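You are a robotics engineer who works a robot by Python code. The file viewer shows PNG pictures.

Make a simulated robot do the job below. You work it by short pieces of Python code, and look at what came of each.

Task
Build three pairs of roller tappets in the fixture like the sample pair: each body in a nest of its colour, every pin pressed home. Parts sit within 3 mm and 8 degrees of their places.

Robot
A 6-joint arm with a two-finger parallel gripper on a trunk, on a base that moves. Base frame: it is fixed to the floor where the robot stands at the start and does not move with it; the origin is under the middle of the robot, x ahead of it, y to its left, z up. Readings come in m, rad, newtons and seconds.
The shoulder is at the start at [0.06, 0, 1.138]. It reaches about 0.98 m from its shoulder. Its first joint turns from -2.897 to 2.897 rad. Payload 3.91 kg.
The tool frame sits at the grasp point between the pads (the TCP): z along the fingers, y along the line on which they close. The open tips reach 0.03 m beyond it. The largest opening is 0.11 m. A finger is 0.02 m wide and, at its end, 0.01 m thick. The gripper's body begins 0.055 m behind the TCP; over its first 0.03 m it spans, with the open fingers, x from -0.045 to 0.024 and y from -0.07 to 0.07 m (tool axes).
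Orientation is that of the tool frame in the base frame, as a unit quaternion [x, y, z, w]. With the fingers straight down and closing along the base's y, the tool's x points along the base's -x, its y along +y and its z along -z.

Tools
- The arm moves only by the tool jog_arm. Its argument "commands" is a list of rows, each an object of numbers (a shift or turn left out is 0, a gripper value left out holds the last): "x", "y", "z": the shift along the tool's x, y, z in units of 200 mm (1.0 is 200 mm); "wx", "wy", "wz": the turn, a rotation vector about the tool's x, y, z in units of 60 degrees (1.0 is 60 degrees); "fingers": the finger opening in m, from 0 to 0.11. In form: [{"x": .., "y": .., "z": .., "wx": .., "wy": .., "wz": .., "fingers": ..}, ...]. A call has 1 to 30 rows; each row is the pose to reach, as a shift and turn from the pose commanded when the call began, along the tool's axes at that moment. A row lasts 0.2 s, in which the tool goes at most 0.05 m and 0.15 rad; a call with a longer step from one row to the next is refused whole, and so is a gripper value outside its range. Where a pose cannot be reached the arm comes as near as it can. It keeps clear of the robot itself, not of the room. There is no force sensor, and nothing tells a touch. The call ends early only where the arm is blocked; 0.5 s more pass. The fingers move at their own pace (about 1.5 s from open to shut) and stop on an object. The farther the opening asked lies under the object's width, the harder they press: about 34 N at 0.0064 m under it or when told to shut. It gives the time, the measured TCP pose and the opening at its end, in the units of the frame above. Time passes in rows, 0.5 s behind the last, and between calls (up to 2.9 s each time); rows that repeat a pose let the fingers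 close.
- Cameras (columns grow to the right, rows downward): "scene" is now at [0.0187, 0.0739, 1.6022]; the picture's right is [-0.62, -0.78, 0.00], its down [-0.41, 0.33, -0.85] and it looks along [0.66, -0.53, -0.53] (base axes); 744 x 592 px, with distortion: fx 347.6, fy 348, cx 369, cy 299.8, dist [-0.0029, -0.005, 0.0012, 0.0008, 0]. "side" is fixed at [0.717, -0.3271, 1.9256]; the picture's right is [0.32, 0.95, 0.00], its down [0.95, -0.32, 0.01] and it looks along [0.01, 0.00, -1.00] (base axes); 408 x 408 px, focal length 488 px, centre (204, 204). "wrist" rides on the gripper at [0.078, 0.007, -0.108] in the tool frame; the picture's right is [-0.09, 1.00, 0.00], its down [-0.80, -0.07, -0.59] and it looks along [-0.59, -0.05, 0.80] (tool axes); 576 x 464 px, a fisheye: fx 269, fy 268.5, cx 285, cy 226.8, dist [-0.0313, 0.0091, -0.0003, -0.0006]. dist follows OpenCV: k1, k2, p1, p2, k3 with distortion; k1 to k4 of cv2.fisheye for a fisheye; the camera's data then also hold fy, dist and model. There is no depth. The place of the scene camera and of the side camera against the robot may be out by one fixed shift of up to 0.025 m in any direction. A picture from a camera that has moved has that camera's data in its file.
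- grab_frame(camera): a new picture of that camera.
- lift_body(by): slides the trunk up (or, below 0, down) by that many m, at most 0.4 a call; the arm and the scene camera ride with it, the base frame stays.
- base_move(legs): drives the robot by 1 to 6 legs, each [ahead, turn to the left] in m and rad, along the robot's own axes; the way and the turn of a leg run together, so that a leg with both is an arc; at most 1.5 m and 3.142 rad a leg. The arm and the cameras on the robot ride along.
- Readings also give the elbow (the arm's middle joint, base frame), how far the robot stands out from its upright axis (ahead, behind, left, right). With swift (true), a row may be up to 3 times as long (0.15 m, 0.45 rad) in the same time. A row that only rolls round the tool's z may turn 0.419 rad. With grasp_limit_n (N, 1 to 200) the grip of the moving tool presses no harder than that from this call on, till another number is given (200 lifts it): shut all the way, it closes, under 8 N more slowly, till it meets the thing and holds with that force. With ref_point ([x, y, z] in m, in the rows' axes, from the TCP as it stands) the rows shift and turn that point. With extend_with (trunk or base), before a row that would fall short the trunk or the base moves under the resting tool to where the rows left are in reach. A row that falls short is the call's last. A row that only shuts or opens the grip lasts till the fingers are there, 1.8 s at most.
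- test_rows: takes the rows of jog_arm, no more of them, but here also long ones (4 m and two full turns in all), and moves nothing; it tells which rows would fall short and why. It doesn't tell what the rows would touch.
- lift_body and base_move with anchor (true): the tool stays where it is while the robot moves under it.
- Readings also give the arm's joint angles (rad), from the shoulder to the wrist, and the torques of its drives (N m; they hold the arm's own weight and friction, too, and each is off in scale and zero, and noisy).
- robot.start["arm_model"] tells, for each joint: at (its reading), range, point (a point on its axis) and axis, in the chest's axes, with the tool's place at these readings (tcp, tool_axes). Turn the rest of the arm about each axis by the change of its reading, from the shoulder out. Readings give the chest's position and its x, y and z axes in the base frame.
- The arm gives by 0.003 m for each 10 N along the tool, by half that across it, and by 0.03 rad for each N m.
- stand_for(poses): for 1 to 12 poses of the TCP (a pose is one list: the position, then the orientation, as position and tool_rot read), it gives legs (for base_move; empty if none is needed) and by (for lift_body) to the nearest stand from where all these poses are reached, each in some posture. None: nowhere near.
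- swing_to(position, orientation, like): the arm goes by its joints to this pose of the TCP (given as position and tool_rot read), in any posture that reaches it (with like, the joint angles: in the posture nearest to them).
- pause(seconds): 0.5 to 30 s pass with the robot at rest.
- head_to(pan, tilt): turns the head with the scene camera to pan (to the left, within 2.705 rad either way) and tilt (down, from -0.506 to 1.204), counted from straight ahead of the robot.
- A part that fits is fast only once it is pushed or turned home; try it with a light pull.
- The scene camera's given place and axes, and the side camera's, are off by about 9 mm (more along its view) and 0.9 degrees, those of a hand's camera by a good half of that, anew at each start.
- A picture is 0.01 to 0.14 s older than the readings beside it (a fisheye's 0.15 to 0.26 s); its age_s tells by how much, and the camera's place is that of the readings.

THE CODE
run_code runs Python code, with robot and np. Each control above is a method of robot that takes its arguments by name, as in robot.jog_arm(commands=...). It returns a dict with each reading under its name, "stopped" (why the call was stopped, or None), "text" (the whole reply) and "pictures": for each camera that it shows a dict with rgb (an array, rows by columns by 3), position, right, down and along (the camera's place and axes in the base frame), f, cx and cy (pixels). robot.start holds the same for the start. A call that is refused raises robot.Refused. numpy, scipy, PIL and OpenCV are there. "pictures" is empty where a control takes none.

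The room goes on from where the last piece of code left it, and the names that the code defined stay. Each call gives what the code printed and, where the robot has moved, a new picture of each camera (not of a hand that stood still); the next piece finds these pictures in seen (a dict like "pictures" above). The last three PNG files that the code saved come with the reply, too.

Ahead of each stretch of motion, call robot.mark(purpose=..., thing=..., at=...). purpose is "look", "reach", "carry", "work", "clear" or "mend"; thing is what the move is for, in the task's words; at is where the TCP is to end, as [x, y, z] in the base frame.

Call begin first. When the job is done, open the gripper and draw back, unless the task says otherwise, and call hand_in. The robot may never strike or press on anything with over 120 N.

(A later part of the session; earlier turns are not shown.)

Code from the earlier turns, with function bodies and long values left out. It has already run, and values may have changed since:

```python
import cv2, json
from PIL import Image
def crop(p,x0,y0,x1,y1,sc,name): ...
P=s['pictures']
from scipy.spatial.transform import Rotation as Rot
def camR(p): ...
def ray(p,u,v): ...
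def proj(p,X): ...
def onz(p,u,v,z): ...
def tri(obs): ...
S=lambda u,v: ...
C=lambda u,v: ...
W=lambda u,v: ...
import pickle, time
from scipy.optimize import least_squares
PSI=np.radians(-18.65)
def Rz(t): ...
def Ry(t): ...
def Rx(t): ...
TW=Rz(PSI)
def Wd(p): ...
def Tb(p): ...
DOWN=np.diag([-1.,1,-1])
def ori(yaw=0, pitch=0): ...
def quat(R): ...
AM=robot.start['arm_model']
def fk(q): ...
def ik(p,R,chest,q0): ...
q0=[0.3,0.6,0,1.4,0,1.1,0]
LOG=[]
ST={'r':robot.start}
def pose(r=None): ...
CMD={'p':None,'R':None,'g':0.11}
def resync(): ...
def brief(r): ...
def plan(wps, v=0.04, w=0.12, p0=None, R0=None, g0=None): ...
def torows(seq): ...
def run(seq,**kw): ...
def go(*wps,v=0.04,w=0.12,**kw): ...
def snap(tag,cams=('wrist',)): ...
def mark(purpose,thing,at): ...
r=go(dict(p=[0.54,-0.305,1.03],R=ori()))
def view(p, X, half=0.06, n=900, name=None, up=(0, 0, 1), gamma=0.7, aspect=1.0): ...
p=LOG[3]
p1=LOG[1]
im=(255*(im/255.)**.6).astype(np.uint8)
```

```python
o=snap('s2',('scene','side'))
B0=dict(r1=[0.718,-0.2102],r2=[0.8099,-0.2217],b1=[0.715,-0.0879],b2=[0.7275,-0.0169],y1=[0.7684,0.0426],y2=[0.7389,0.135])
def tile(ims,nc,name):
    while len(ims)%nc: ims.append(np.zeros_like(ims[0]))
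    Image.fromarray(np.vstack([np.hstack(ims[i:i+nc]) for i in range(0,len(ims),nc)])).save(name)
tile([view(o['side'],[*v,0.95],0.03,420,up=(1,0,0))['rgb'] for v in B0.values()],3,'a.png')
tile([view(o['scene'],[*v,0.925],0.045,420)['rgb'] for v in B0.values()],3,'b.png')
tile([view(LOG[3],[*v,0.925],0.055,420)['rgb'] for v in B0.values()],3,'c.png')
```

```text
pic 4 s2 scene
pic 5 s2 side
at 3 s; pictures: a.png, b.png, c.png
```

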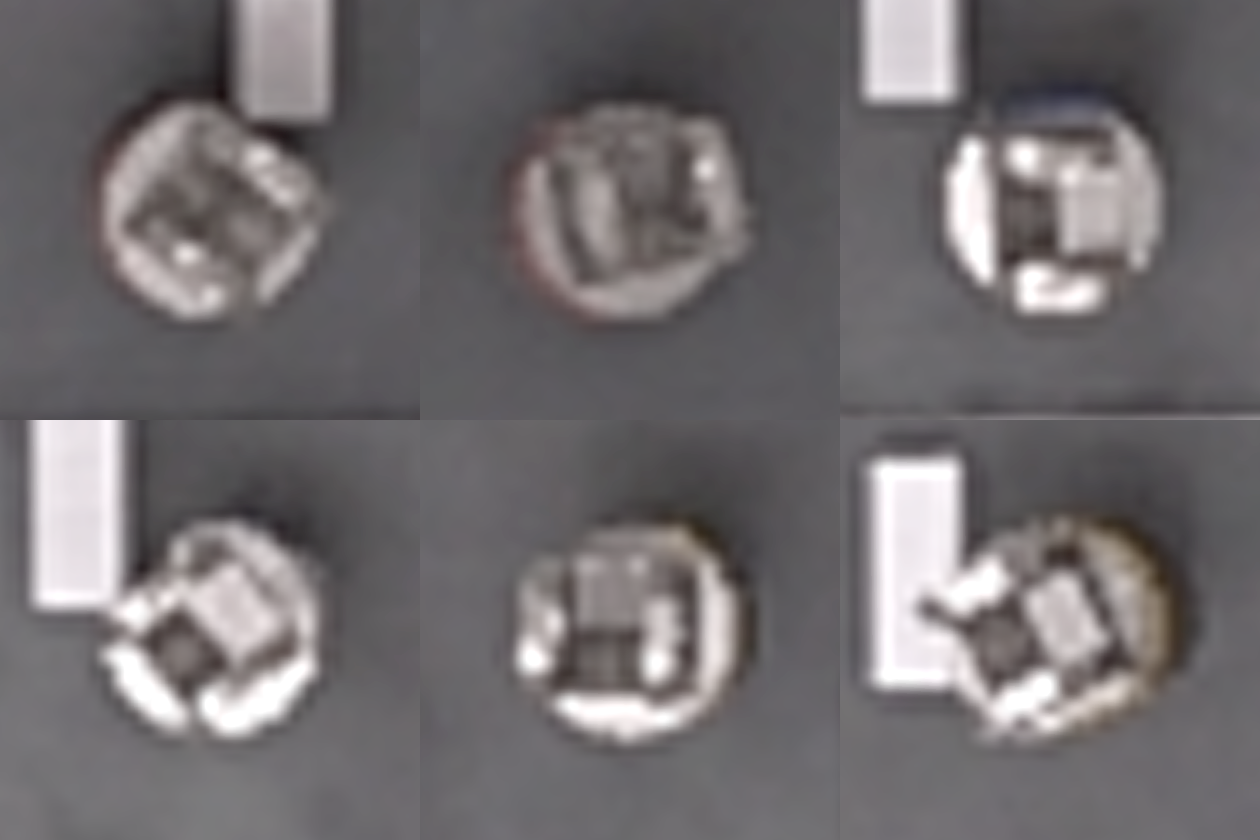

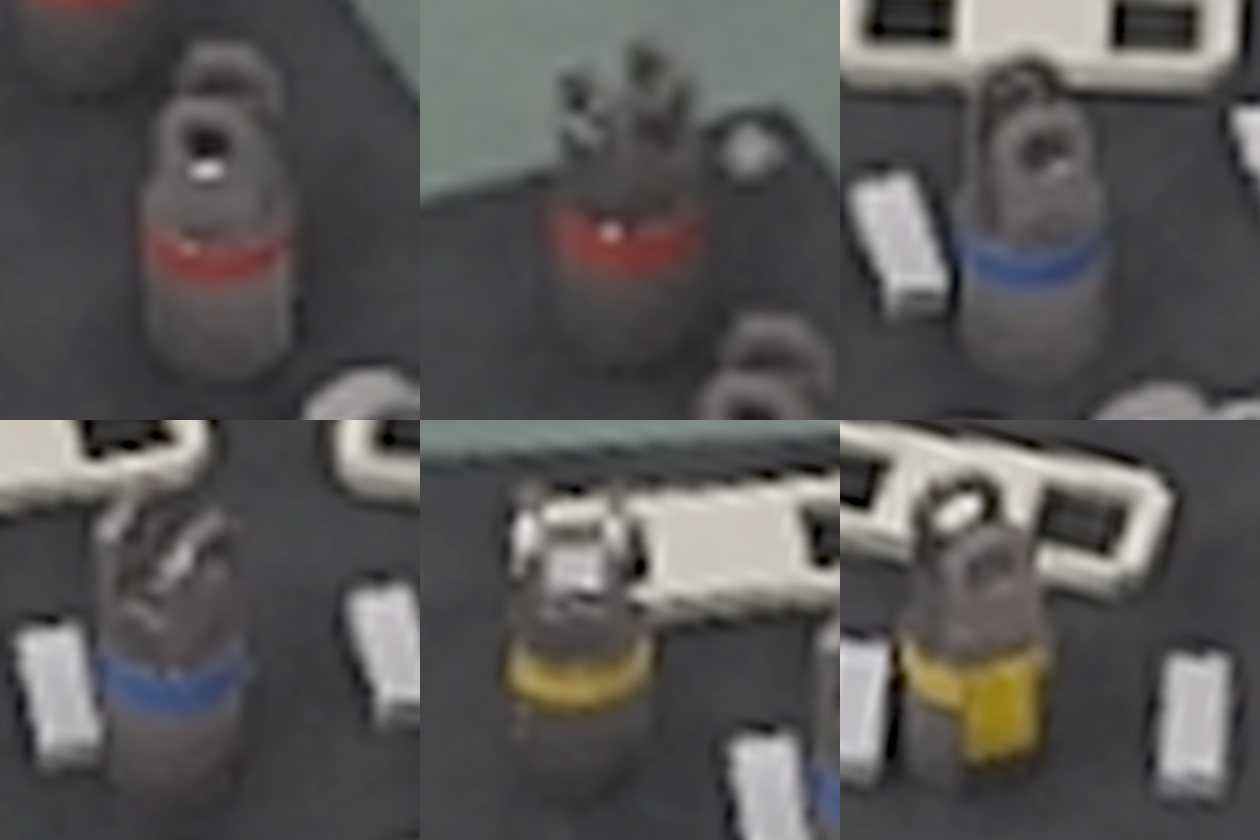

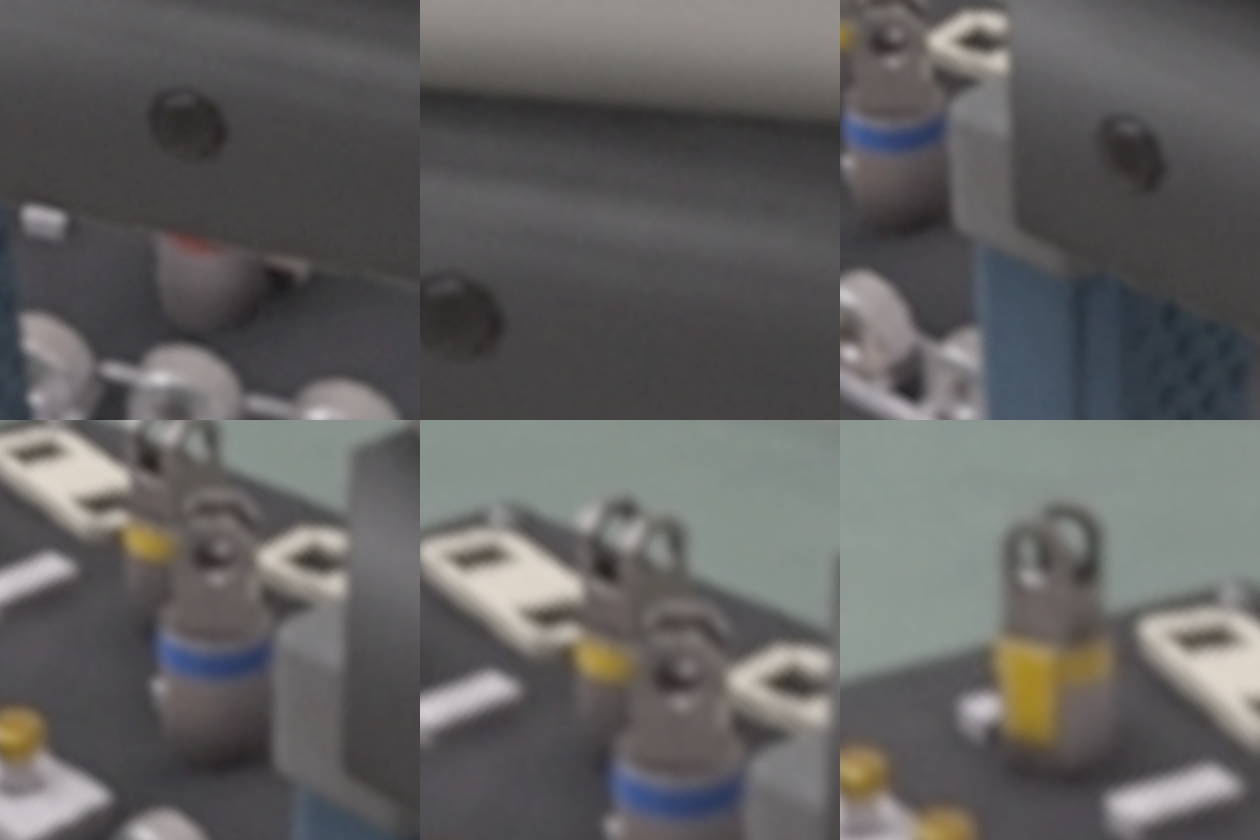

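```python
mark('reach','red body',[0.718,-0.21,0.965])
r=go(dict(p=[0.715,-0.21,1.04],R=ori(55),g=0.05))
p=snap('hover r1')
view(p,[0.718,-0.21,0.935],0.05,900,'a.png');
```

```text
t 5.2 tcp(T) [ 0.7153 -0.2108  1.0408] err mm [ 0.3 -0.8  0.8] rot err deg [-0.04  0.11 -0.37] grip 0.0503 stopped None q [0.719, 0.784, 0.0, 1.302, -0.005, 1.058, -1.356] tq [0.15, -36.38, 0.04, -7.55, 0.2, -0.13, -0.02]
pic 6 hover r1 wrist
at 5 s; pictures: scene, wrist, side, a.png
```

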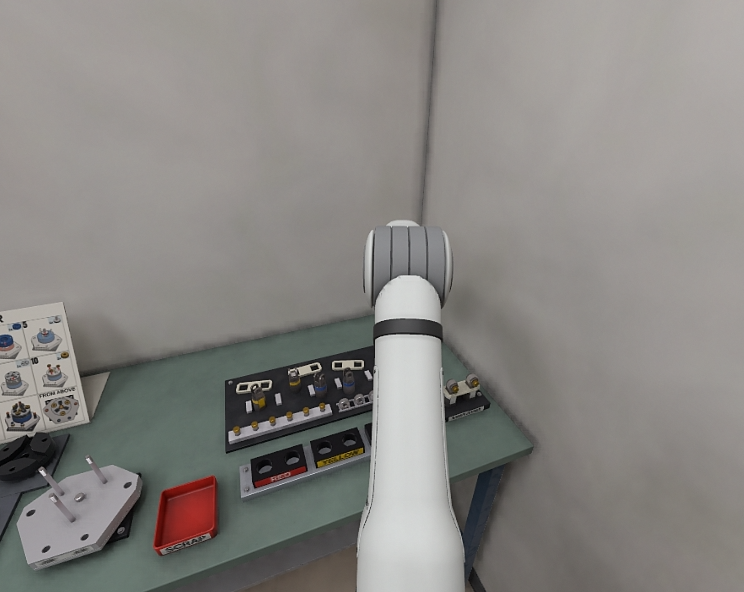

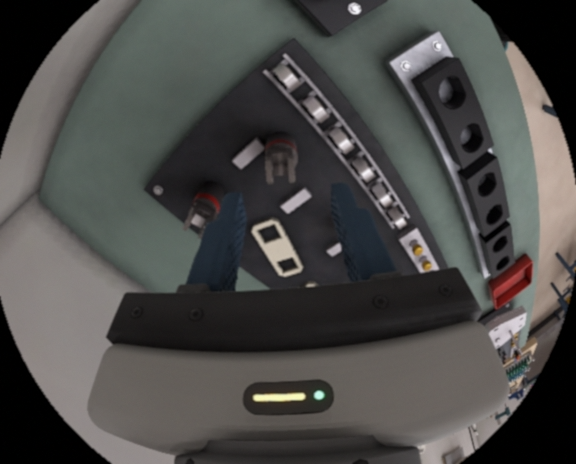

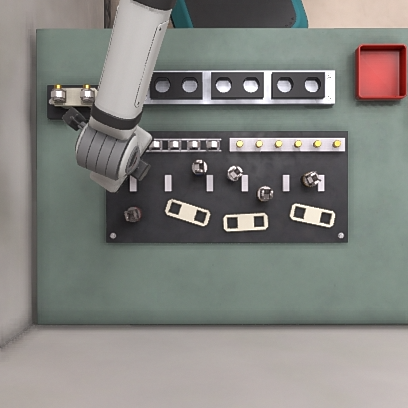

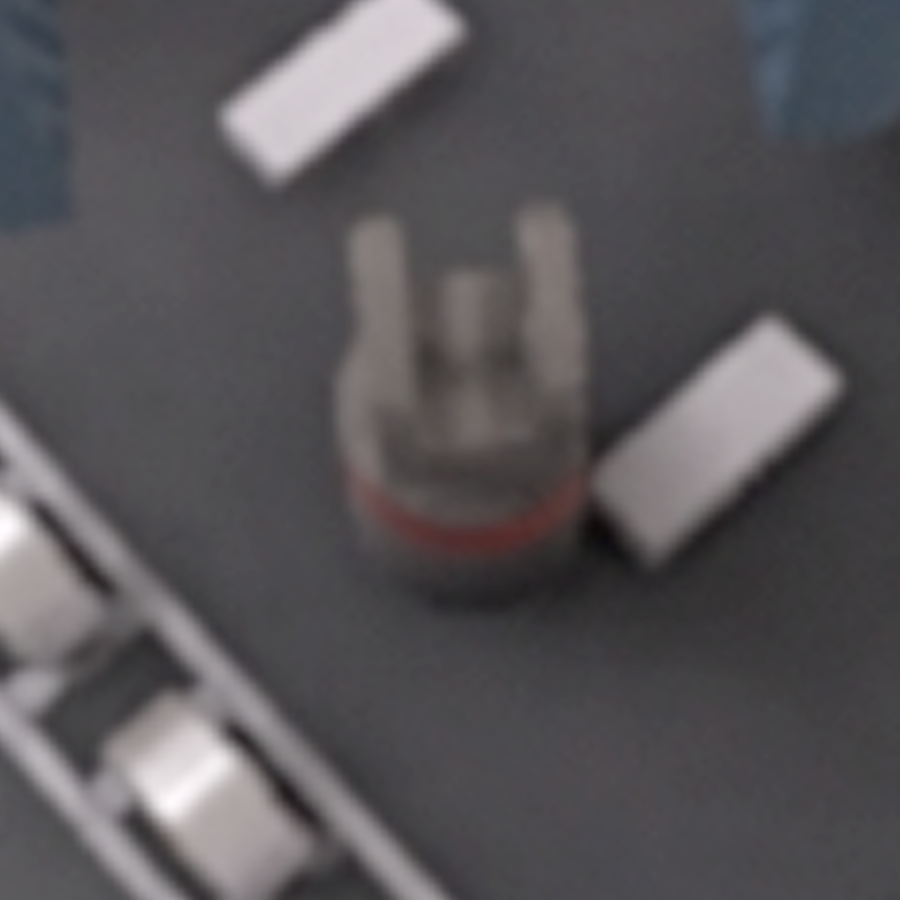

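```python
src=r'''
import numpy as np, cv2
from scipy.spatial.transform import Rotation as Rot
from scipy.ndimage import map_coordinates
def gray(p):
    if 'gray' not in p: p['gray']=p['rgb'].astype(float).mean(2)
    return p['gray']
def find_edges(img,uv,nrm,pol,R=3.0,minc=6.0):
    # returns offset along normal of the gradient peak (pol: +1 brighter along n, -1 darker, 0 any) and strength
    st=0.25; s=np.arange(-R-1.5,R+1.5+1e-6,st); tan=np.c_[-nrm[:,1],nrm[:,0]]
    prof=0
    for t in(-1,0,1):
        xy=uv[:,None,:]+s[None,:,None]*nrm[:,None,:]+t*tan[:,None,:]
        prof=prof+map_coordinates(img,[xy[...,1],xy[...,0]],order=1,mode='nearest')/3
    g=(prof[:,6:]-prof[:,:-6])/(6*st); ss=s[3:-3]
    g=np.where(pol[:,None]==0,np.abs(g),g*pol[:,None])
    gw=g*np.exp(-0.5*(ss/(R*1.0))**2)[None]
    k=gw[:,3:-3].argmax(1)+3; idx=np.arange(len(k))
    for _ in range(4):
        k=np.where((g[idx,np.minimum(k+1,g.shape[1]-1)]>g[idx,k])&(k<g.shape[1]-3),k+1,np.where((g[idx,k-1]>g[idx,k])&(k>2),k-1,k))
    pk=g[idx,k]; off=np.zeros(len(k))
    w=np.clip(g-0.6*pk[:,None],0,None)*(np.abs(np.arange(g.shape[1])[None]-k[:,None])<=6)
    off=(w*ss).sum(1)/np.maximum(w.sum(1),1e-9)
    ok=(pk>minc)&(k>2)&(k<g.shape[1]-3)
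    return off,pk,ok
'''
exec(src)
# initial boxes from the side picture
def sb(u0,u1,v0,v1,z):
    A=Tb(onz(*S(u0,v0),z));B=Tb(onz(*S(u1,v1),z));return [A[0],B[0],A[1],B[1]]
ZT=0.89
BOX={}
def addbox(n,uv,z0,z1,bright): BOX[n]=dict(x=np.array(sb(*uv,z1)+[z1]),on=z0,b=bright)
BOX['table']=dict(x=np.array(sb(26,2000,-88,1098,ZT)+[ZT]),on=None,b=0)
addbox('fix',(434,1220,82,216),'table',ZT+.010,1)
addbox('blue',(482,688,90,190),'fix',ZT+.032,-1);addbox('yellow',(725,933,90,190),'fix',ZT+.032,-1);addbox('red',(970,1180,90,190),'fix',ZT+.032,-1)
addbox('tray',(305,1271,325,770),'table',ZT+.005,-1)
addbox('strip',(799,1260,352,407),'tray',ZT+.018,1)
for i,(u0,u1) in enumerate([(400,427),(540,567),(706,733),(847,873),(1012,1038),(1152,1178)]): addbox('k%d'%i,(u0,u1,500,566),'tray',ZT+.013,1)
addbox('samp',(70,335,141,272),'table',ZT+.014,-1)
def drawboxes(p,sc=2,name=None,roi=None,boxes=None):
    im=cv2.resize(p['rgb'],None,fx=sc,fy=sc,interpolation=cv2.INTER_CUBIC);im=(255*(im/255.)**.7).astype(np.uint8)
    for n,b in (boxes or BOX).items():
        a0,a1,l0,l1,z=b['x'];c=np.array([[a0,l0,z],[a1,l0,z],[a1,l1,z],[a0,l1,z],[a0,l0,z]])
        pts=np.vstack([np.linspace(c[i],c[i+1],30) for i in range(4)])@TW.T
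        uv=(proj(p,pts)+.5)*sc-.5
        cv2.polylines(im,[np.round(uv*16).astype(np.int32)],False,(255,0,0),1,cv2.LINE_AA,4)
    if roi: im=im[roi[1]*sc:roi[3]*sc,roi[0]*sc:roi[2]*sc]
    if name: Image.fromarray(im).save(name)
    return im
drawboxes(LOG[6],3,'a.png',(100,0,576,320));drawboxes(LOG[3],3,'b.png',(100,0,576,320));drawboxes(LOG[4],5,'c.png',(210,320,450,510));
for n,b in BOX.items(): print(n,b['x'])
```

```text
table [ 0.4169  1.0455 -0.4336  0.6142  0.89  ]
fix [ 0.5092  0.5792 -0.2167  0.1957  0.9   ]
blue [ 0.5192  0.5704 -0.1891 -0.0834  0.922 ]
yellow [ 0.5191  0.5703 -0.0645  0.0423  0.922 ]
red [0.5191 0.5703 0.0613 0.1692 0.922 ]
tray [ 0.6358  0.8705 -0.2854  0.2245  0.895 ]
strip [ 0.6516  0.6802 -0.0257  0.2146  0.908 ]
k0 [ 0.7284  0.763  -0.2342 -0.2201  0.903 ]
k1 [ 0.7284  0.763  -0.161  -0.1468  0.903 ]
k2 [ 0.7284  0.763  -0.0741 -0.0599  0.903 ]
k3 [ 0.7284  0.763  -0.0002  0.0134  0.903 ]
k4 [0.7284 0.7629 0.0862 0.0998 0.903 ]
k5 [0.7284 0.7629 0.1595 0.1732 0.903 ]
samp [ 0.5412  0.6094 -0.4061 -0.2679  0.904 ]
at 5 s; pictures: a.png, b.png, c.png
```

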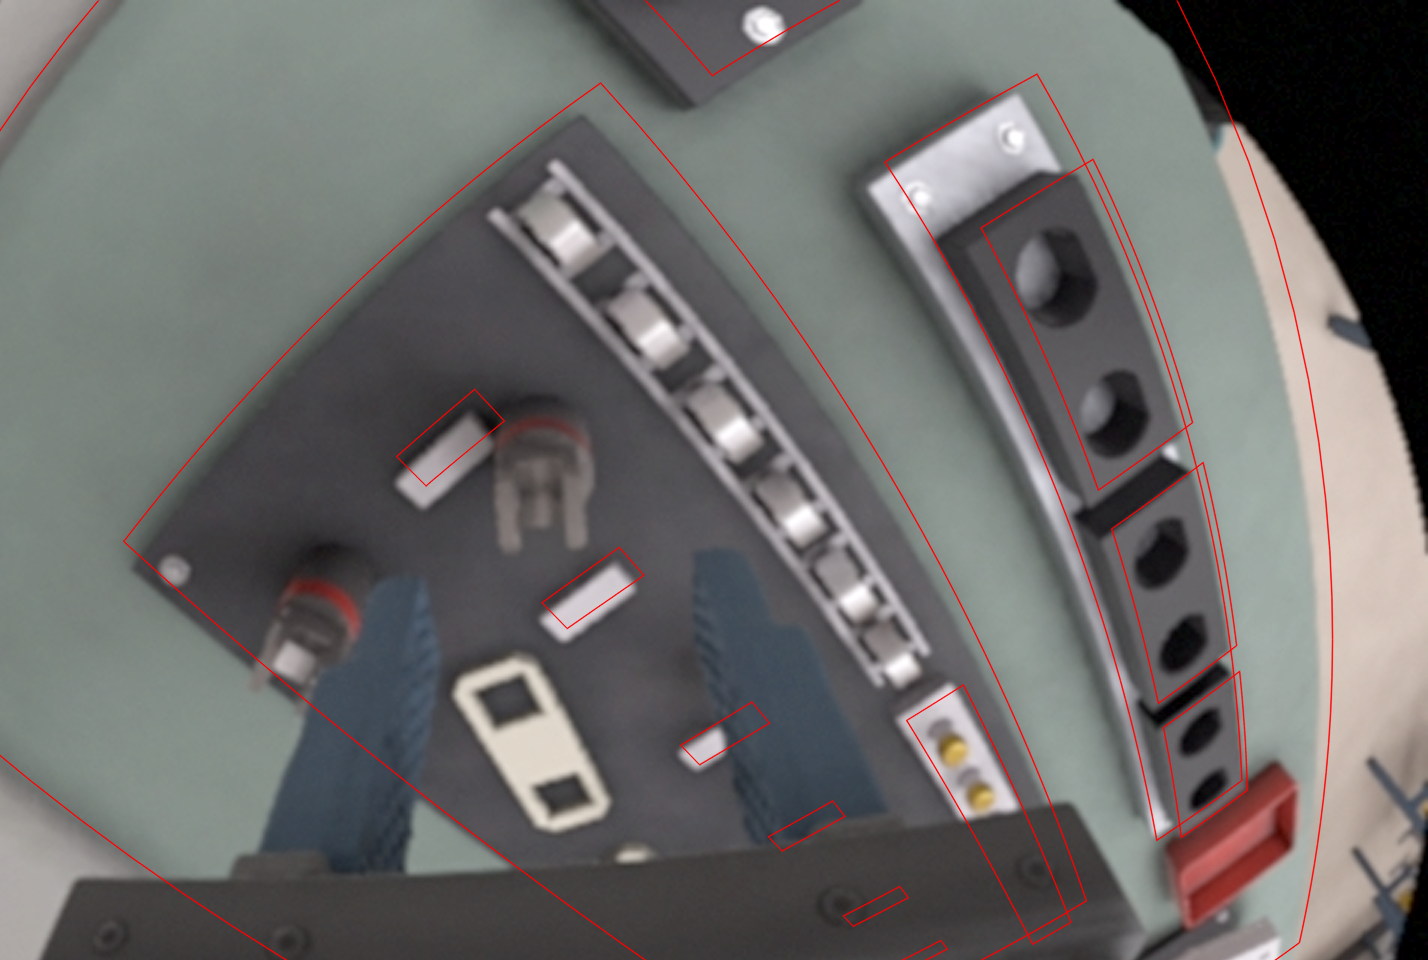

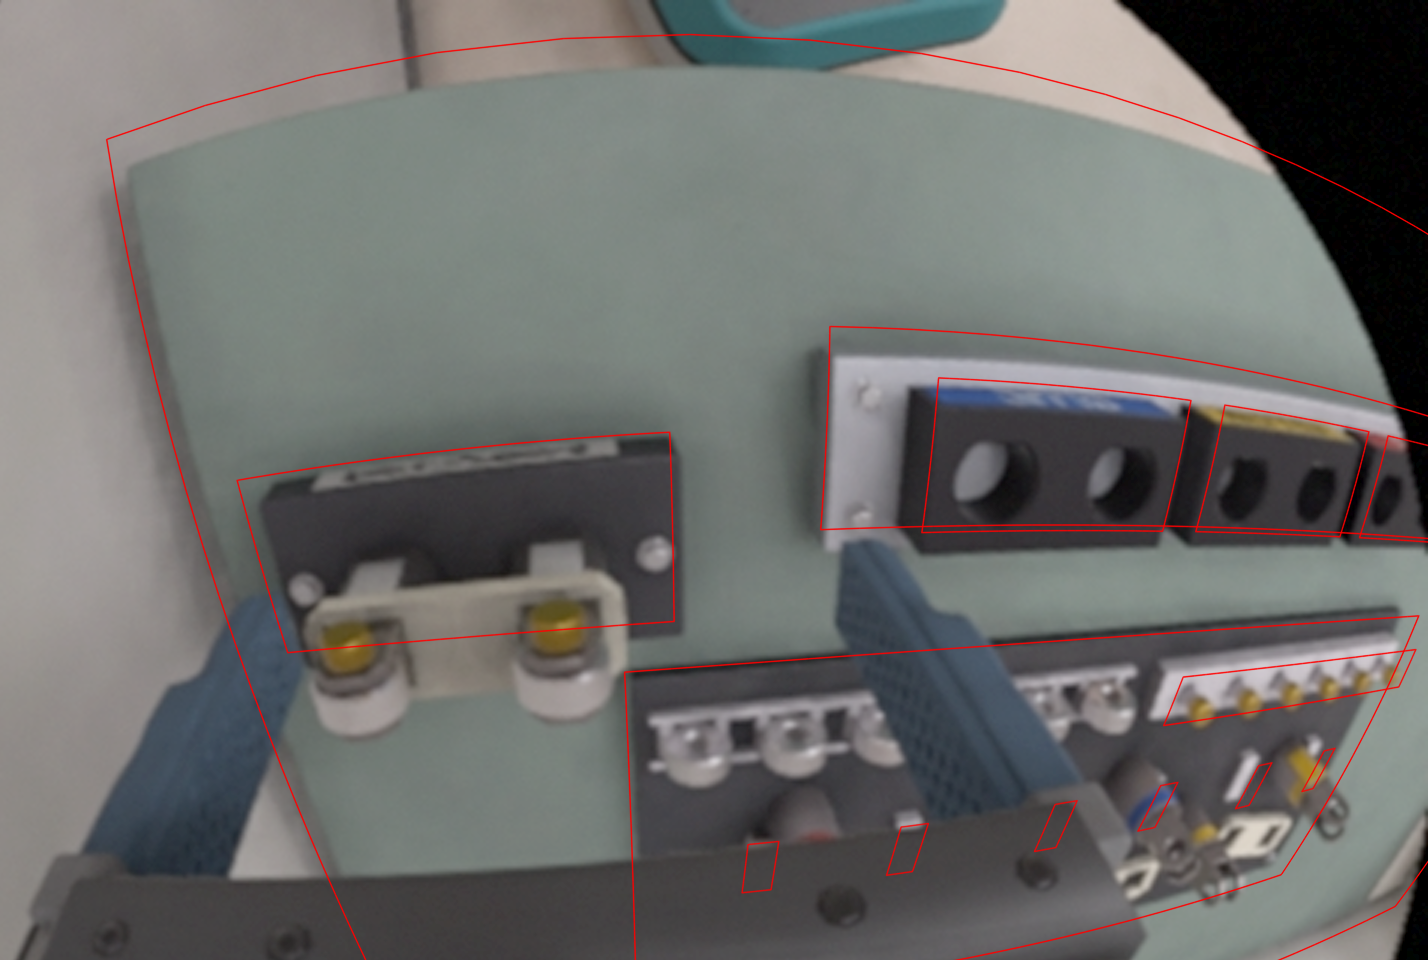

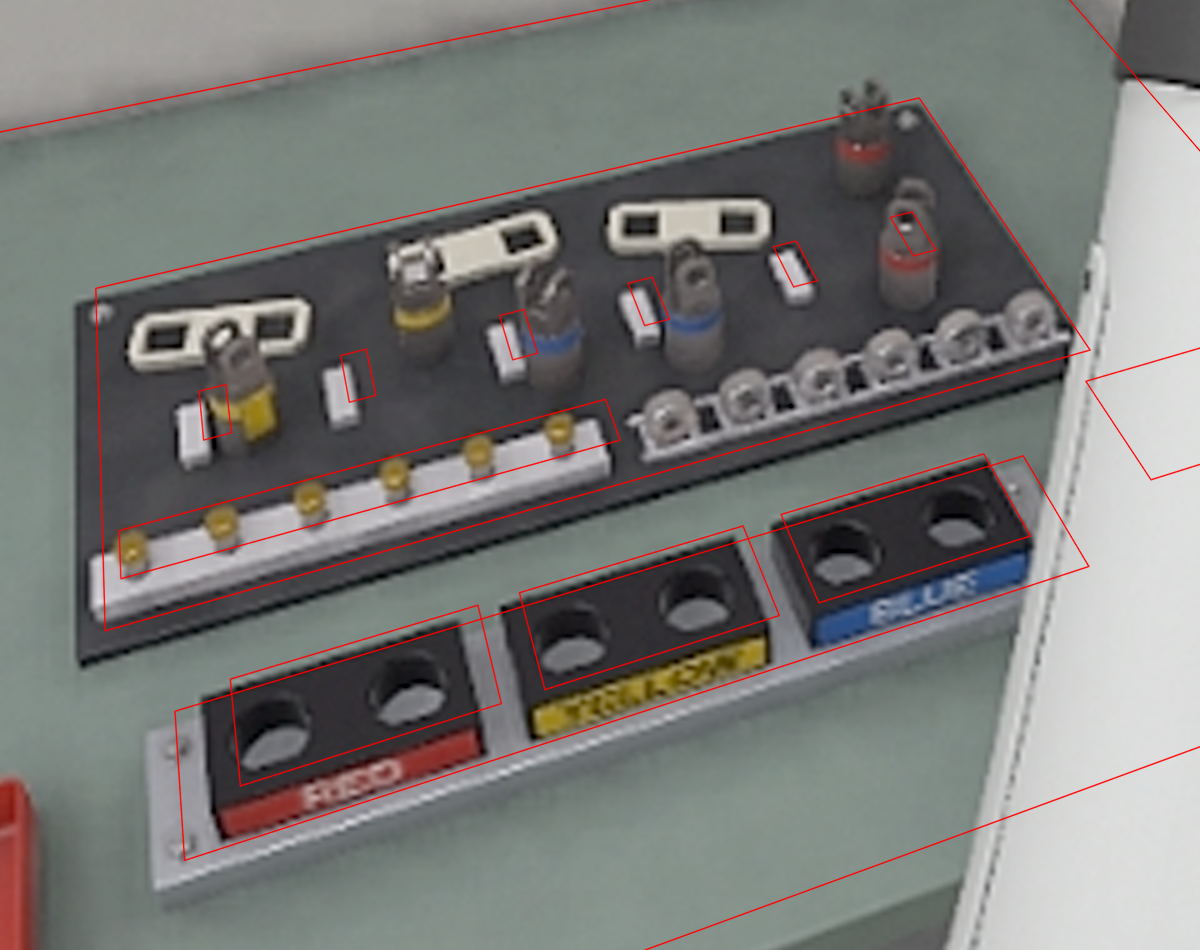

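```python
MOUNT0_t=np.array([0.078,0.007,-0.108])
# nominal mount: mean over readings
def meanR(Rs,w=None): return Rot.from_matrix(np.array(Rs)).mean(w).as_matrix()
MOUNT0_R=meanR([p['R'].T@camR(p) for p in LOG if p['cam']=='wrist'])
print(MOUNT0_R,[p['R'].T@(p['position']-p['tcp']) for p in LOG if p['cam']=='wrist'])
CAL=dict(mount=np.zeros(6),psi=0.0,pose={})
def rv(x): return Rot.from_rotvec(x).as_matrix()
def tcp_prior(p):
    if 'prior' not in p:
        Rc=meanR([camR(p)])@MOUNT0_R.T; pc=p['position']-Rc@MOUNT0_t
        p['prior']=((pc+p['tcp'])/2,meanR([Rc,p['R']]))
    return p['prior']
def pkey(i): return 'side' if LOG[i]['cam']=='side' else i
def tcp_of(i,cal=None):
    cal=cal or CAL; p=LOG[i]; d=cal['pose'].get(i,np.zeros(6)); t,R=tcp_prior(p); return t+d[:3],rv(d[3:])@R
def cam(i,cal=None):
    cal=cal or CAL; p=LOG[i]; q={k:p[k] for k in('f','cx','cy','fy','dist','model','rgb') if k in p}
    if p['cam']=='wrist':
        t,R=tcp_of(i,cal); m=cal['mount']; pos=t+R@(MOUNT0_t+m[:3]); Rc=R@rv(m[3:])@MOUNT0_R
    else:
        p0=LOG[2] if p['cam']=='side' else p
        d=cal['pose'].get(pkey(i),np.zeros(6)); pos=p0['position']+d[:3]; Rc=rv(d[3:])@meanR([camR(p0)])
    q.update(position=pos,right=Rc[:,0],down=Rc[:,1],along=Rc[:,2]); return q
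NAMES=list(BOX)
PIV=np.array([0.65,0,0])
def TWc(X,psi): return ((np.atleast_2d(X)-PIV)@Rz(psi).T+PIV)@TW.T
def corner(bx,n,ia,il,top=1):
    x=bx[n]; z=x[4] if top else bx[BOX[n]['on']][4]; return np.array([x[ia],x[2+il],z])
def cv_(i,ox,oy,sc,lst): return [(i,n,ia,il,ox+(u+.5)/sc-.5,oy+(v+.5)/sc-.5) for n,ia,il,u,v in lst]
PTS=cv_(6,100,0,3,[('tray',0,0,582,115),('tray',1,0,132,566),('fix',0,0,1018,95),('fix',1,0,867,187),('k0',1,0,396,483),('k0',1,1,422,508),('k0',0,0,471,411),('k1',1,0,540,620),('k1',1,1,562,642),('k1',0,0,619,562),('k1',0,1,637,585),('strip',0,0,948,684),('strip',1,0,898,717),('blue',0,0,1078,176),('blue',1,0,967,248),('yellow',0,0,1187,470),('yellow',1,0,1096,537),('samp',1,1,695,103)])
PTS+=cv_(3,100,0,3,[('fix',0,0,832,355),('fix',1,0,826,548),('table',0,0,127,170),('samp',0,0,260,503),('samp',0,1,680,455),('samp',1,1,682,633),('blue',1,0,922,553),('blue',1,1,1160,545),('tray',0,0,627,677),('strip',1,0,1153,719)])
PTS+=cv_(4,210,320,5,[('tray',1,1,75,302),('tray',0,1,80,660),('tray',1,0,918,104),('fix',0,1,155,890),('fix',1,1,145,732),('red',1,1,200,697),('red',1,0,458,620),('yellow',1,1,500,607),('yellow',1,0,735,540),('blue',1,1,771,522),('blue',1,0,987,459),('strip',1,1,90,557),('strip',1,0,597,421),('k4',1,1,322,368),('k4',1,0,350,362),('k5',1,1,176,408)])
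PTS+=cv_(1,190,170,5,[('fix',0,0,605,145),('fix',1,0,562,290),('samp',1,0,98,263),('samp',1,1,425,322),('tray',0,0,370,350)])+[(1,'table',0,0,206,127)]
SB=dict(table=(26,2000,-88,1098),fix=(434,1220,82,216),blue=(482,688,90,190),yellow=(725,933,90,190),red=(970,1180,90,190),tray=(305,1271,325,770),strip=(799,1260,352,407),samp=(70,335,141,272))
for i,(u0,u1) in enumerate([(400,427),(540,567),(706,733),(847,873),(1012,1038),(1152,1178)]): SB['k%d'%i]=(u0,u1,500,566)
for n,(u0,u1,v0,v1) in SB.items():
    PTS+=cv_(2,30,50,4,[(n,0,0,u0,v0),(n,1,0,u0,v1)]+([] if n=='table' else [(n,0,1,u1,v0),(n,1,1,u1,v1)]))
def pack(keys): return np.r_[CAL['mount'],CAL['psi'],np.concatenate([BOX[n]['x'] for n in NAMES]),np.concatenate([CAL['pose'].get(k,np.zeros(6)) for k in keys])]
def unpack(x,keys):
    bx={n:x[7+5*j:12+5*j] for j,n in enumerate(NAMES)};o=7+5*len(NAMES)
    return dict(mount=x[:6],psi=x[6],pose={**CAL['pose'],**{k:x[o+6*j:o+6*j+6] for j,k in enumerate(keys)}}),bx
def priors(cal,bx,keys):
    r=[cal['mount']/np.r_[[.004]*3,[.007]*3]]
    for k in keys:
        w=k!='side' and LOG[k]['cam']=='wrist'
        r.append(cal['pose'][k]/(np.r_[[.0006]*3,[.0015]*3] if w else np.r_[[.02]*3,[.015]*3]))
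    r.append([(bx['k%d'%i][j]-bx['k0'][j])/1e-4 for i in range(1,6) for j in(0,1,4)])
    r.append([(bx[n][j]-bx['blue'][j])/1e-4 for n in('yellow','red') for j in(0,1,4)])
    r.append([((bx[n][3]-bx[n][2])-(bx['blue'][3]-bx['blue'][2]))/1e-4 for n in('yellow','red')]+[(bx['red'][2]+bx['blue'][2]-2*bx['yellow'][2])/1e-4])
    r.append(np.concatenate([(bx[n]-BOX[n]['x'])/.05 for n in NAMES]))
    return np.concatenate(r)
def store(cal,bx):
    CAL.update(cal)
    for n in NAMES: BOX[n]['x']=bx[n].copy()
keys=[1,3,6,4,'side']
def f(x):
    cal,bx=unpack(x,keys); cs={i:cam(i,cal) for i in(1,2,3,4,6)}
    return np.r_[np.concatenate([(proj(cs[i],TWc(corner(bx,n,ia,il),cal['psi']))[0]-[u,v])/.6 for i,n,ia,il,u,v in PTS]),priors(cal,bx,keys)]
r=least_squares(f,pack(keys),x_scale=.001,loss='soft_l1',f_scale=2);store(*unpack(r.x,keys))
print(np.sqrt(np.mean(r.fun[:2*len(PTS)]**2))*.6,CAL)
for n,b in BOX.items(): print(n,b['x'])
```

```text
[[-0.0881 -0.8015 -0.5914]
 [ 0.9961 -0.0708 -0.0524]
 [ 0.0001 -0.5938  0.8046]] [array([ 0.0783,  0.0089, -0.108 ]), array([ 0.0762,  0.008 , -0.1078]), array([ 0.0766,  0.0074, -0.1082])]
0.3745849772321142 {'mount': array([ 0.0034, -0.0019, -0.0015, -0.0091,  0.0037,  0.0118]), 'psi': np.float64(0.004306233097502899), 'pose': {1: array([-0.0001, -0.0002, -0.0001, -0.0007,  0.0007,  0.0004]), 3: array([ 0.    ,  0.0002,  0.0004, -0.0002, -0.0002,  0.0007]), 6: array([ 0.0001,  0.0001, -0.0003,  0.0012,  0.0004, -0.0017]), 4: array([ 0.0124, -0.0204, -0.0232,  0.0035, -0.0094,  0.0062]), 'side': array([ 0.0037, -0.0009, -0.0032,  0.0018, -0.0021,  0.004 ])}}
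table [ 0.4191  1.0527 -0.435   0.6142  0.8752]
fix [ 0.5145  0.5844 -0.2139  0.1978  0.8973]
blue [ 0.5242  0.5753 -0.1874 -0.0802  0.9208]
yellow [ 0.5242  0.5753 -0.0621  0.0451  0.9208]
red [0.5242 0.5754 0.0632 0.1705 0.9209]
tray [ 0.6407  0.8771 -0.2844  0.2276  0.8865]
strip [ 0.6563  0.684  -0.0235  0.2186  0.8993]
k0 [ 0.7327  0.7683 -0.2325 -0.2187  0.897 ]
k1 [ 0.7327  0.7683 -0.1582 -0.1456  0.897 ]
k2 [ 0.7327  0.7683 -0.0718 -0.0577  0.897 ]
k3 [0.7327 0.7683 0.0022 0.0159 0.897 ]
k4 [0.7327 0.7683 0.0888 0.1026 0.897 ]
k5 [0.7327 0.7683 0.1625 0.1763 0.897 ]
samp [ 0.5456  0.6137 -0.4044 -0.2657  0.8979]
at 5 s; pictures: none, as the robot has not moved
```

```python
OCC={}  # loose things as boxes in table frame: name -> (lo,hi)
def set_occ(n,c,h,z0,z1): OCC[n]=(np.array([c[0]-h[0],c[1]-h[1],z0]),np.array([c[0]+h[0],c[1]+h[1],z1]))
for n,v in B0.items(): set_occ(n,np.array(v)+[.004,.002],(.019,.019),.886,.962)
set_occ('sampl',(0.58,-0.335),(.022,.052),.898,.975); set_occ('rol',(0.671,-0.157),(.016,.122),.886,.92)
for i in range(6): set_occ('pin%d'%i,(0.670,-0.003+i*.0402),(.008,.008),.9,.92)
def hit(o,X,lo,hi):
    d=X-o; d=np.where(np.abs(d)<1e-9,1e-9,d); t0=(lo-o)/d;t1=(hi-o)/d
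    tn=np.minimum(t0,t1).max(1);tf=np.maximum(t0,t1).min(1)
    return (tn<tf-1e-6)&(tn<0.995)&(tf>0)
def gripmask(i,Xw,held=None):
    # True where a world point is hidden by the hand
    p=LOG[i]; c=cam(i); uv=proj(c,Xw); t,R=tcp_of(i); o=R.T@(c['position']-t); X=(Xw-t)@R
    m=np.zeros(len(X),bool); g=p['grip']/2
    for s_ in(-1,1):
        for (y0,y1,z0,z1) in((g-.002,g+.014,-.06,.033),(g-.002,g+.024,-.06,.003)):
            lo=np.array([-.014,min(s_*y0,s_*y1),z0]);hi=np.array([.014,max(s_*y0,s_*y1),z1]); m|=hit(o,X,lo,hi)
    if p.get('held') is not None: m|=hit(o,X,*p['held'])
    m|=(uv[:,1]>288-(uv[:,0]-120)*0.085)&(uv[:,0]>80)&(uv[:,0]<520)
    m|=np.hypot(uv[:,0]-285,uv[:,1]-226.8)>270
    return m
def armmask(i,Xw):
    p=LOG[i]; c=cam(i); q=p.get('q') or robot.start['joint angles']; ch=np.array(p.get('chest') or robot.start['chest position'])
    tp,R,pts=fk(q); chain=[pts[1],pts[3],pts[4],pts[5],pts[6],tp]; m=np.zeros(len(Xw),bool); d=Xw-c['position']; d/=np.linalg.norm(d,axis=1)[:,None]
    for k,(A,B) in enumerate(zip(chain[:-1],chain[1:])):
        for s_ in np.linspace(0,1,12):
            m|=np.linalg.norm(np.cross(A+(B-A)*s_+ch-c['position'],d),axis=1)<(.11 if k==4 else .08)
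    return m
def box_samples(i,R=2.0):
    p=LOG[i]; c=cam(i); bx={n:BOX[n]['x'] for n in NAMES}; oc=(Rz(CAL['psi']).T@(Tb(c['position'])-PIV))+PIV; out=[]
    occ=p.setdefault('occ',dict(OCC))
    for bi,n in enumerate(NAMES):
        x=bx[n]; b=BOX[n]
        for side_,(ax,val,sg) in enumerate([(0,x[0],-1),(0,x[1],1),(1,x[2],-1),(1,x[3],1)]):
            vis=(oc[ax]-val)*sg>0; top=1; pol=-b['b']; wt=1
            if n=='table':
                if side_!=0 or vis: continue
                pol=0
            elif n=='fix': pass
            elif vis:
                if b['b']>0 or (side_==0 and n!='tray'): continue
                top=0; wt=.4
            lo,hi=(x[2],x[3]) if ax==0 else (x[0],x[1])
            if n=='table': lo,hi=-.42,.3
            z=x[4] if top else bx[b['on']][4]
            s_=np.linspace(0,1,200); X=np.zeros((200,3)); X[:,ax]=val; X[:,1-ax]=lo+(hi-lo)*s_; X[:,2]=z
            uv=proj(c,TWc(X,CAL['psi'])); L=np.r_[0,np.cumsum(np.linalg.norm(np.diff(uv,axis=0),axis=1))]
            if L[-1]<5: continue
            step=4 if n not in('table',) else 10
            ss=np.interp(np.linspace(2.2,L[-1]-2.2,max(1,int((L[-1]-4.4)/step)+1)),L,s_)
            X=np.zeros((len(ss),3)); X[:,ax]=val; X[:,1-ax]=lo+(hi-lo)*ss; X[:,2]=z
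            e=np.zeros(3);e[1-ax]=1e-4; on=np.zeros(3);on[ax]=sg*1e-4
            Xw=TWc(X,CAL['psi']); uv=proj(c,Xw); tn=proj(c,TWc(X+e,CAL['psi']))-uv; tn/=np.linalg.norm(tn,axis=1)[:,None]; nr=np.c_[-tn[:,1],tn[:,0]]
            du=((proj(c,TWc(X+on,CAL['psi']))-uv)*nr).sum(1); nr*=np.sign(du)[:,None]; mpp=1e-4/np.abs(du)
            H,Wi=p['rgb'].shape[:2]; ok=(uv[:,0]>6)&(uv[:,0]<Wi-6)&(uv[:,1]>6)&(uv[:,1]<H-6)
            for k_ in(-2.5,0,2.5):
                Y=X+on/1e-4*(k_*mpp)[:,None]
                for m_,(l_,h_) in occ.items(): ok&=~hit(oc,Y,l_,h_)
                for m_ in NAMES:
                    if m_ in(n,'table',b['on']): continue
                    y=bx[m_]; ok&=~hit(oc,Y,np.array([y[0],y[2],bx[BOX[m_]['on']][4]]),np.array([y[1],y[3],y[4]]))
                    if top and k_>0 and BOX[m_]['b']==b['b']: ok&=~hit(oc,oc+(Y-oc)*1.5,np.array([y[0],y[2],bx[BOX[m_]['on']][4]]),np.array([y[1],y[3],y[4]]))|(m_=='tray')|(m_=='fix')
            ok&=~(gripmask(i,Xw) if p['cam']=='wrist' else armmask(i,Xw))
            img=gray(p) if n!='table' else p['rgb'][...,0].astype(float)
            off,pk,o2=find_edges(img,uv,nr,np.full(len(uv),pol),R,4.0); ok&=o2
            for j in np.where(ok)[0]: out.append((bi,side_,top,ss[j],*(uv[j]+nr[j]*off[j]),*nr[j],wt,lo+(hi-lo)*ss[j]))
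    return np.array(out)
ONI=np.array([NAMES.index(BOX[n]['on']) if BOX[n]['on'] else 0 for n in NAMES])
def edge_res(E,c,bxa,psi):
    bi=E[:,0].astype(int);sd=E[:,1].astype(int);X=np.zeros((len(E),3));val=bxa[bi,sd]
    X[:,0]=np.where(sd<2,val,E[:,9]);X[:,1]=np.where(sd<2,E[:,9],val);X[:,2]=np.where(E[:,2]>0,bxa[bi,4],bxa[ONI[bi],4])
    return ((proj(c,TWc(X,psi))-E[:,4:6])*E[:,6:8]).sum(1)*E[:,8]
EXTRA=[]
def bundle(ids,its=(3,2,1.5),extra=True):
    keys=list(dict.fromkeys(pkey(i) for i in ids))
    for R_ in its:
        Es={i:box_samples(i,R_) for i in ids}
        def f(x):
            cal,bx=unpack(x,keys); bxa=np.array([bx[n] for n in NAMES])
            return np.r_[np.concatenate([edge_res(Es[i],cam(i,cal),bxa,cal['psi'])/.35 for i in ids]),np.concatenate([g(cal) for g in EXTRA]) if EXTRA else [],priors(cal,bx,keys)]
        ne=sum(len(e) for e in Es.values())
        def loss(z):
            rho=np.array([z,np.ones_like(z),np.zeros_like(z)]); t=1+z[:ne]; rho[0,:ne]=np.log(t);rho[1,:ne]=1/t;rho[2,:ne]=-1/t**2; return rho
        x=pack(keys)
        for it in range(4):
            r0=f(x);J=np.array([(f(x+1e-6*e)-r0)/1e-6 for e in np.eye(len(x))]).T if it in(0,) else J
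            w=np.ones(len(r0));w[:ne]=1/np.sqrt(1+r0[:ne]**2)
            x=x-np.linalg.lstsq(J*w[:,None],r0*w,rcond=None)[0]
        store(*unpack(x,keys))
    bxa=np.array([BOX[n]['x'] for n in NAMES]); cov=np.linalg.inv((J*w[:,None]).T@(J*w[:,None])); sd=np.sqrt(np.diag(cov))
    for i in ids: print(i,LOG[i]['cam'],len(Es[i]),'med px %.2f'%np.median(np.abs(edge_res(Es[i],cam(i),bxa,CAL['psi']))),CAL['pose'][pkey(i)]*1000)
    print('mount',CAL['mount']*1000,'sd',sd[:6]*1000,'psi',np.degrees(CAL['psi']))
    for j,n in enumerate(NAMES):
        if n in('table','fix','blue','yellow','red','tray','strip','k0','samp'): print(n,BOX[n]['x'],np.round(sd[7+5*j:12+5*j]*1000,1))
    return Es
def showE(i,E,name,sc=3,roi=(100,0,576,320)):
    p=LOG[i];im=cv2.resize(p['rgb'],None,fx=sc,fy=sc,interpolation=cv2.INTER_CUBIC);im=(255*(im/255.)**.7).astype(np.uint8)
    res=edge_res(E,cam(i),np.array([BOX[n]['x'] for n in NAMES]),CAL['psi'])
    for e,r_ in zip(E,res): cv2.circle(im,(int((e[4]+.5)*sc),int((e[5]+.5)*sc)),2,(0,255,0) if abs(r_)<.5 else (255,0,0),-1)
    Image.fromarray(im[roi[1]*sc:roi[3]*sc,roi[0]*sc:roi[2]*sc]).save(name)
t0=time.time();Es=bundle([1,2,3,4,6]);print(time.time()-t0)
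showE(6,Es[6],'a.png');showE(3,Es[3],'b.png');showE(2,Es[2],'c.png',4,(30,20,370,260))
```

```text
1 wrist 99 med px 0.08 [ 0.067  -0.1428  0.0315 -0.5024  0.3224  0.1138]
2 side 458 med px 0.07 [ 8.2041  5.2944 10.6133 -3.5785 -2.0871  5.5578]
3 wrist 205 med px 0.08 [-0.2031  0.1554  0.8393  0.2652 -0.1412  5.8103]
4 scene 200 med px 0.08 [  6.9295 -21.1583 -16.8173   9.0793  -8.7062  12.0299]
6 wrist 356 med px 0.09 [ 0.1222  0.0017 -0.8647  0.8021  0.5468 -6.2316]
mount [  3.3371  -5.7258  -0.2534 -14.7561   6.3667   8.0729] sd [1.2954 1.3268 3.7007 1.2092 1.7248 3.3067] psi 0.39304526779682714
table [ 0.4176  1.0527 -0.435   0.6142  0.8762] [ 1.1 50.  50.  50.   3.9]
fix [ 0.5137  0.5846 -0.2147  0.2038  0.8934] [1.  1.  1.2 1.6 3.9]
blue [ 0.5234  0.5751 -0.1879 -0.0789  0.9189] [1.  1.  1.1 1.1 3.9]
yellow [ 0.5234  0.5751 -0.0602  0.0489  0.919 ] [1.  1.  1.1 1.2 3.9]
red [0.5235 0.5751 0.0675 0.1765 0.9189] [1.  1.  1.3 1.5 3.9]
tray [ 0.6407  0.8829 -0.2875  0.2354  0.8808] [1.1 1.7 1.3 1.7 4. ]
strip [ 0.6566  0.6903 -0.0206  0.2261  0.8903] [1.1 3.1 1.5 1.9 5. ]
k0 [ 0.7358  0.7714 -0.2343 -0.2198  0.8909] [1.3 1.4 1.3 1.2 3.9]
samp [ 0.5438  0.6154 -0.4082 -0.2659  0.8929] [1.1 1.1 1.7 1.3 3.9]
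4.682338714599609
at 5 s; pictures: a.png, b.png, c.png
```

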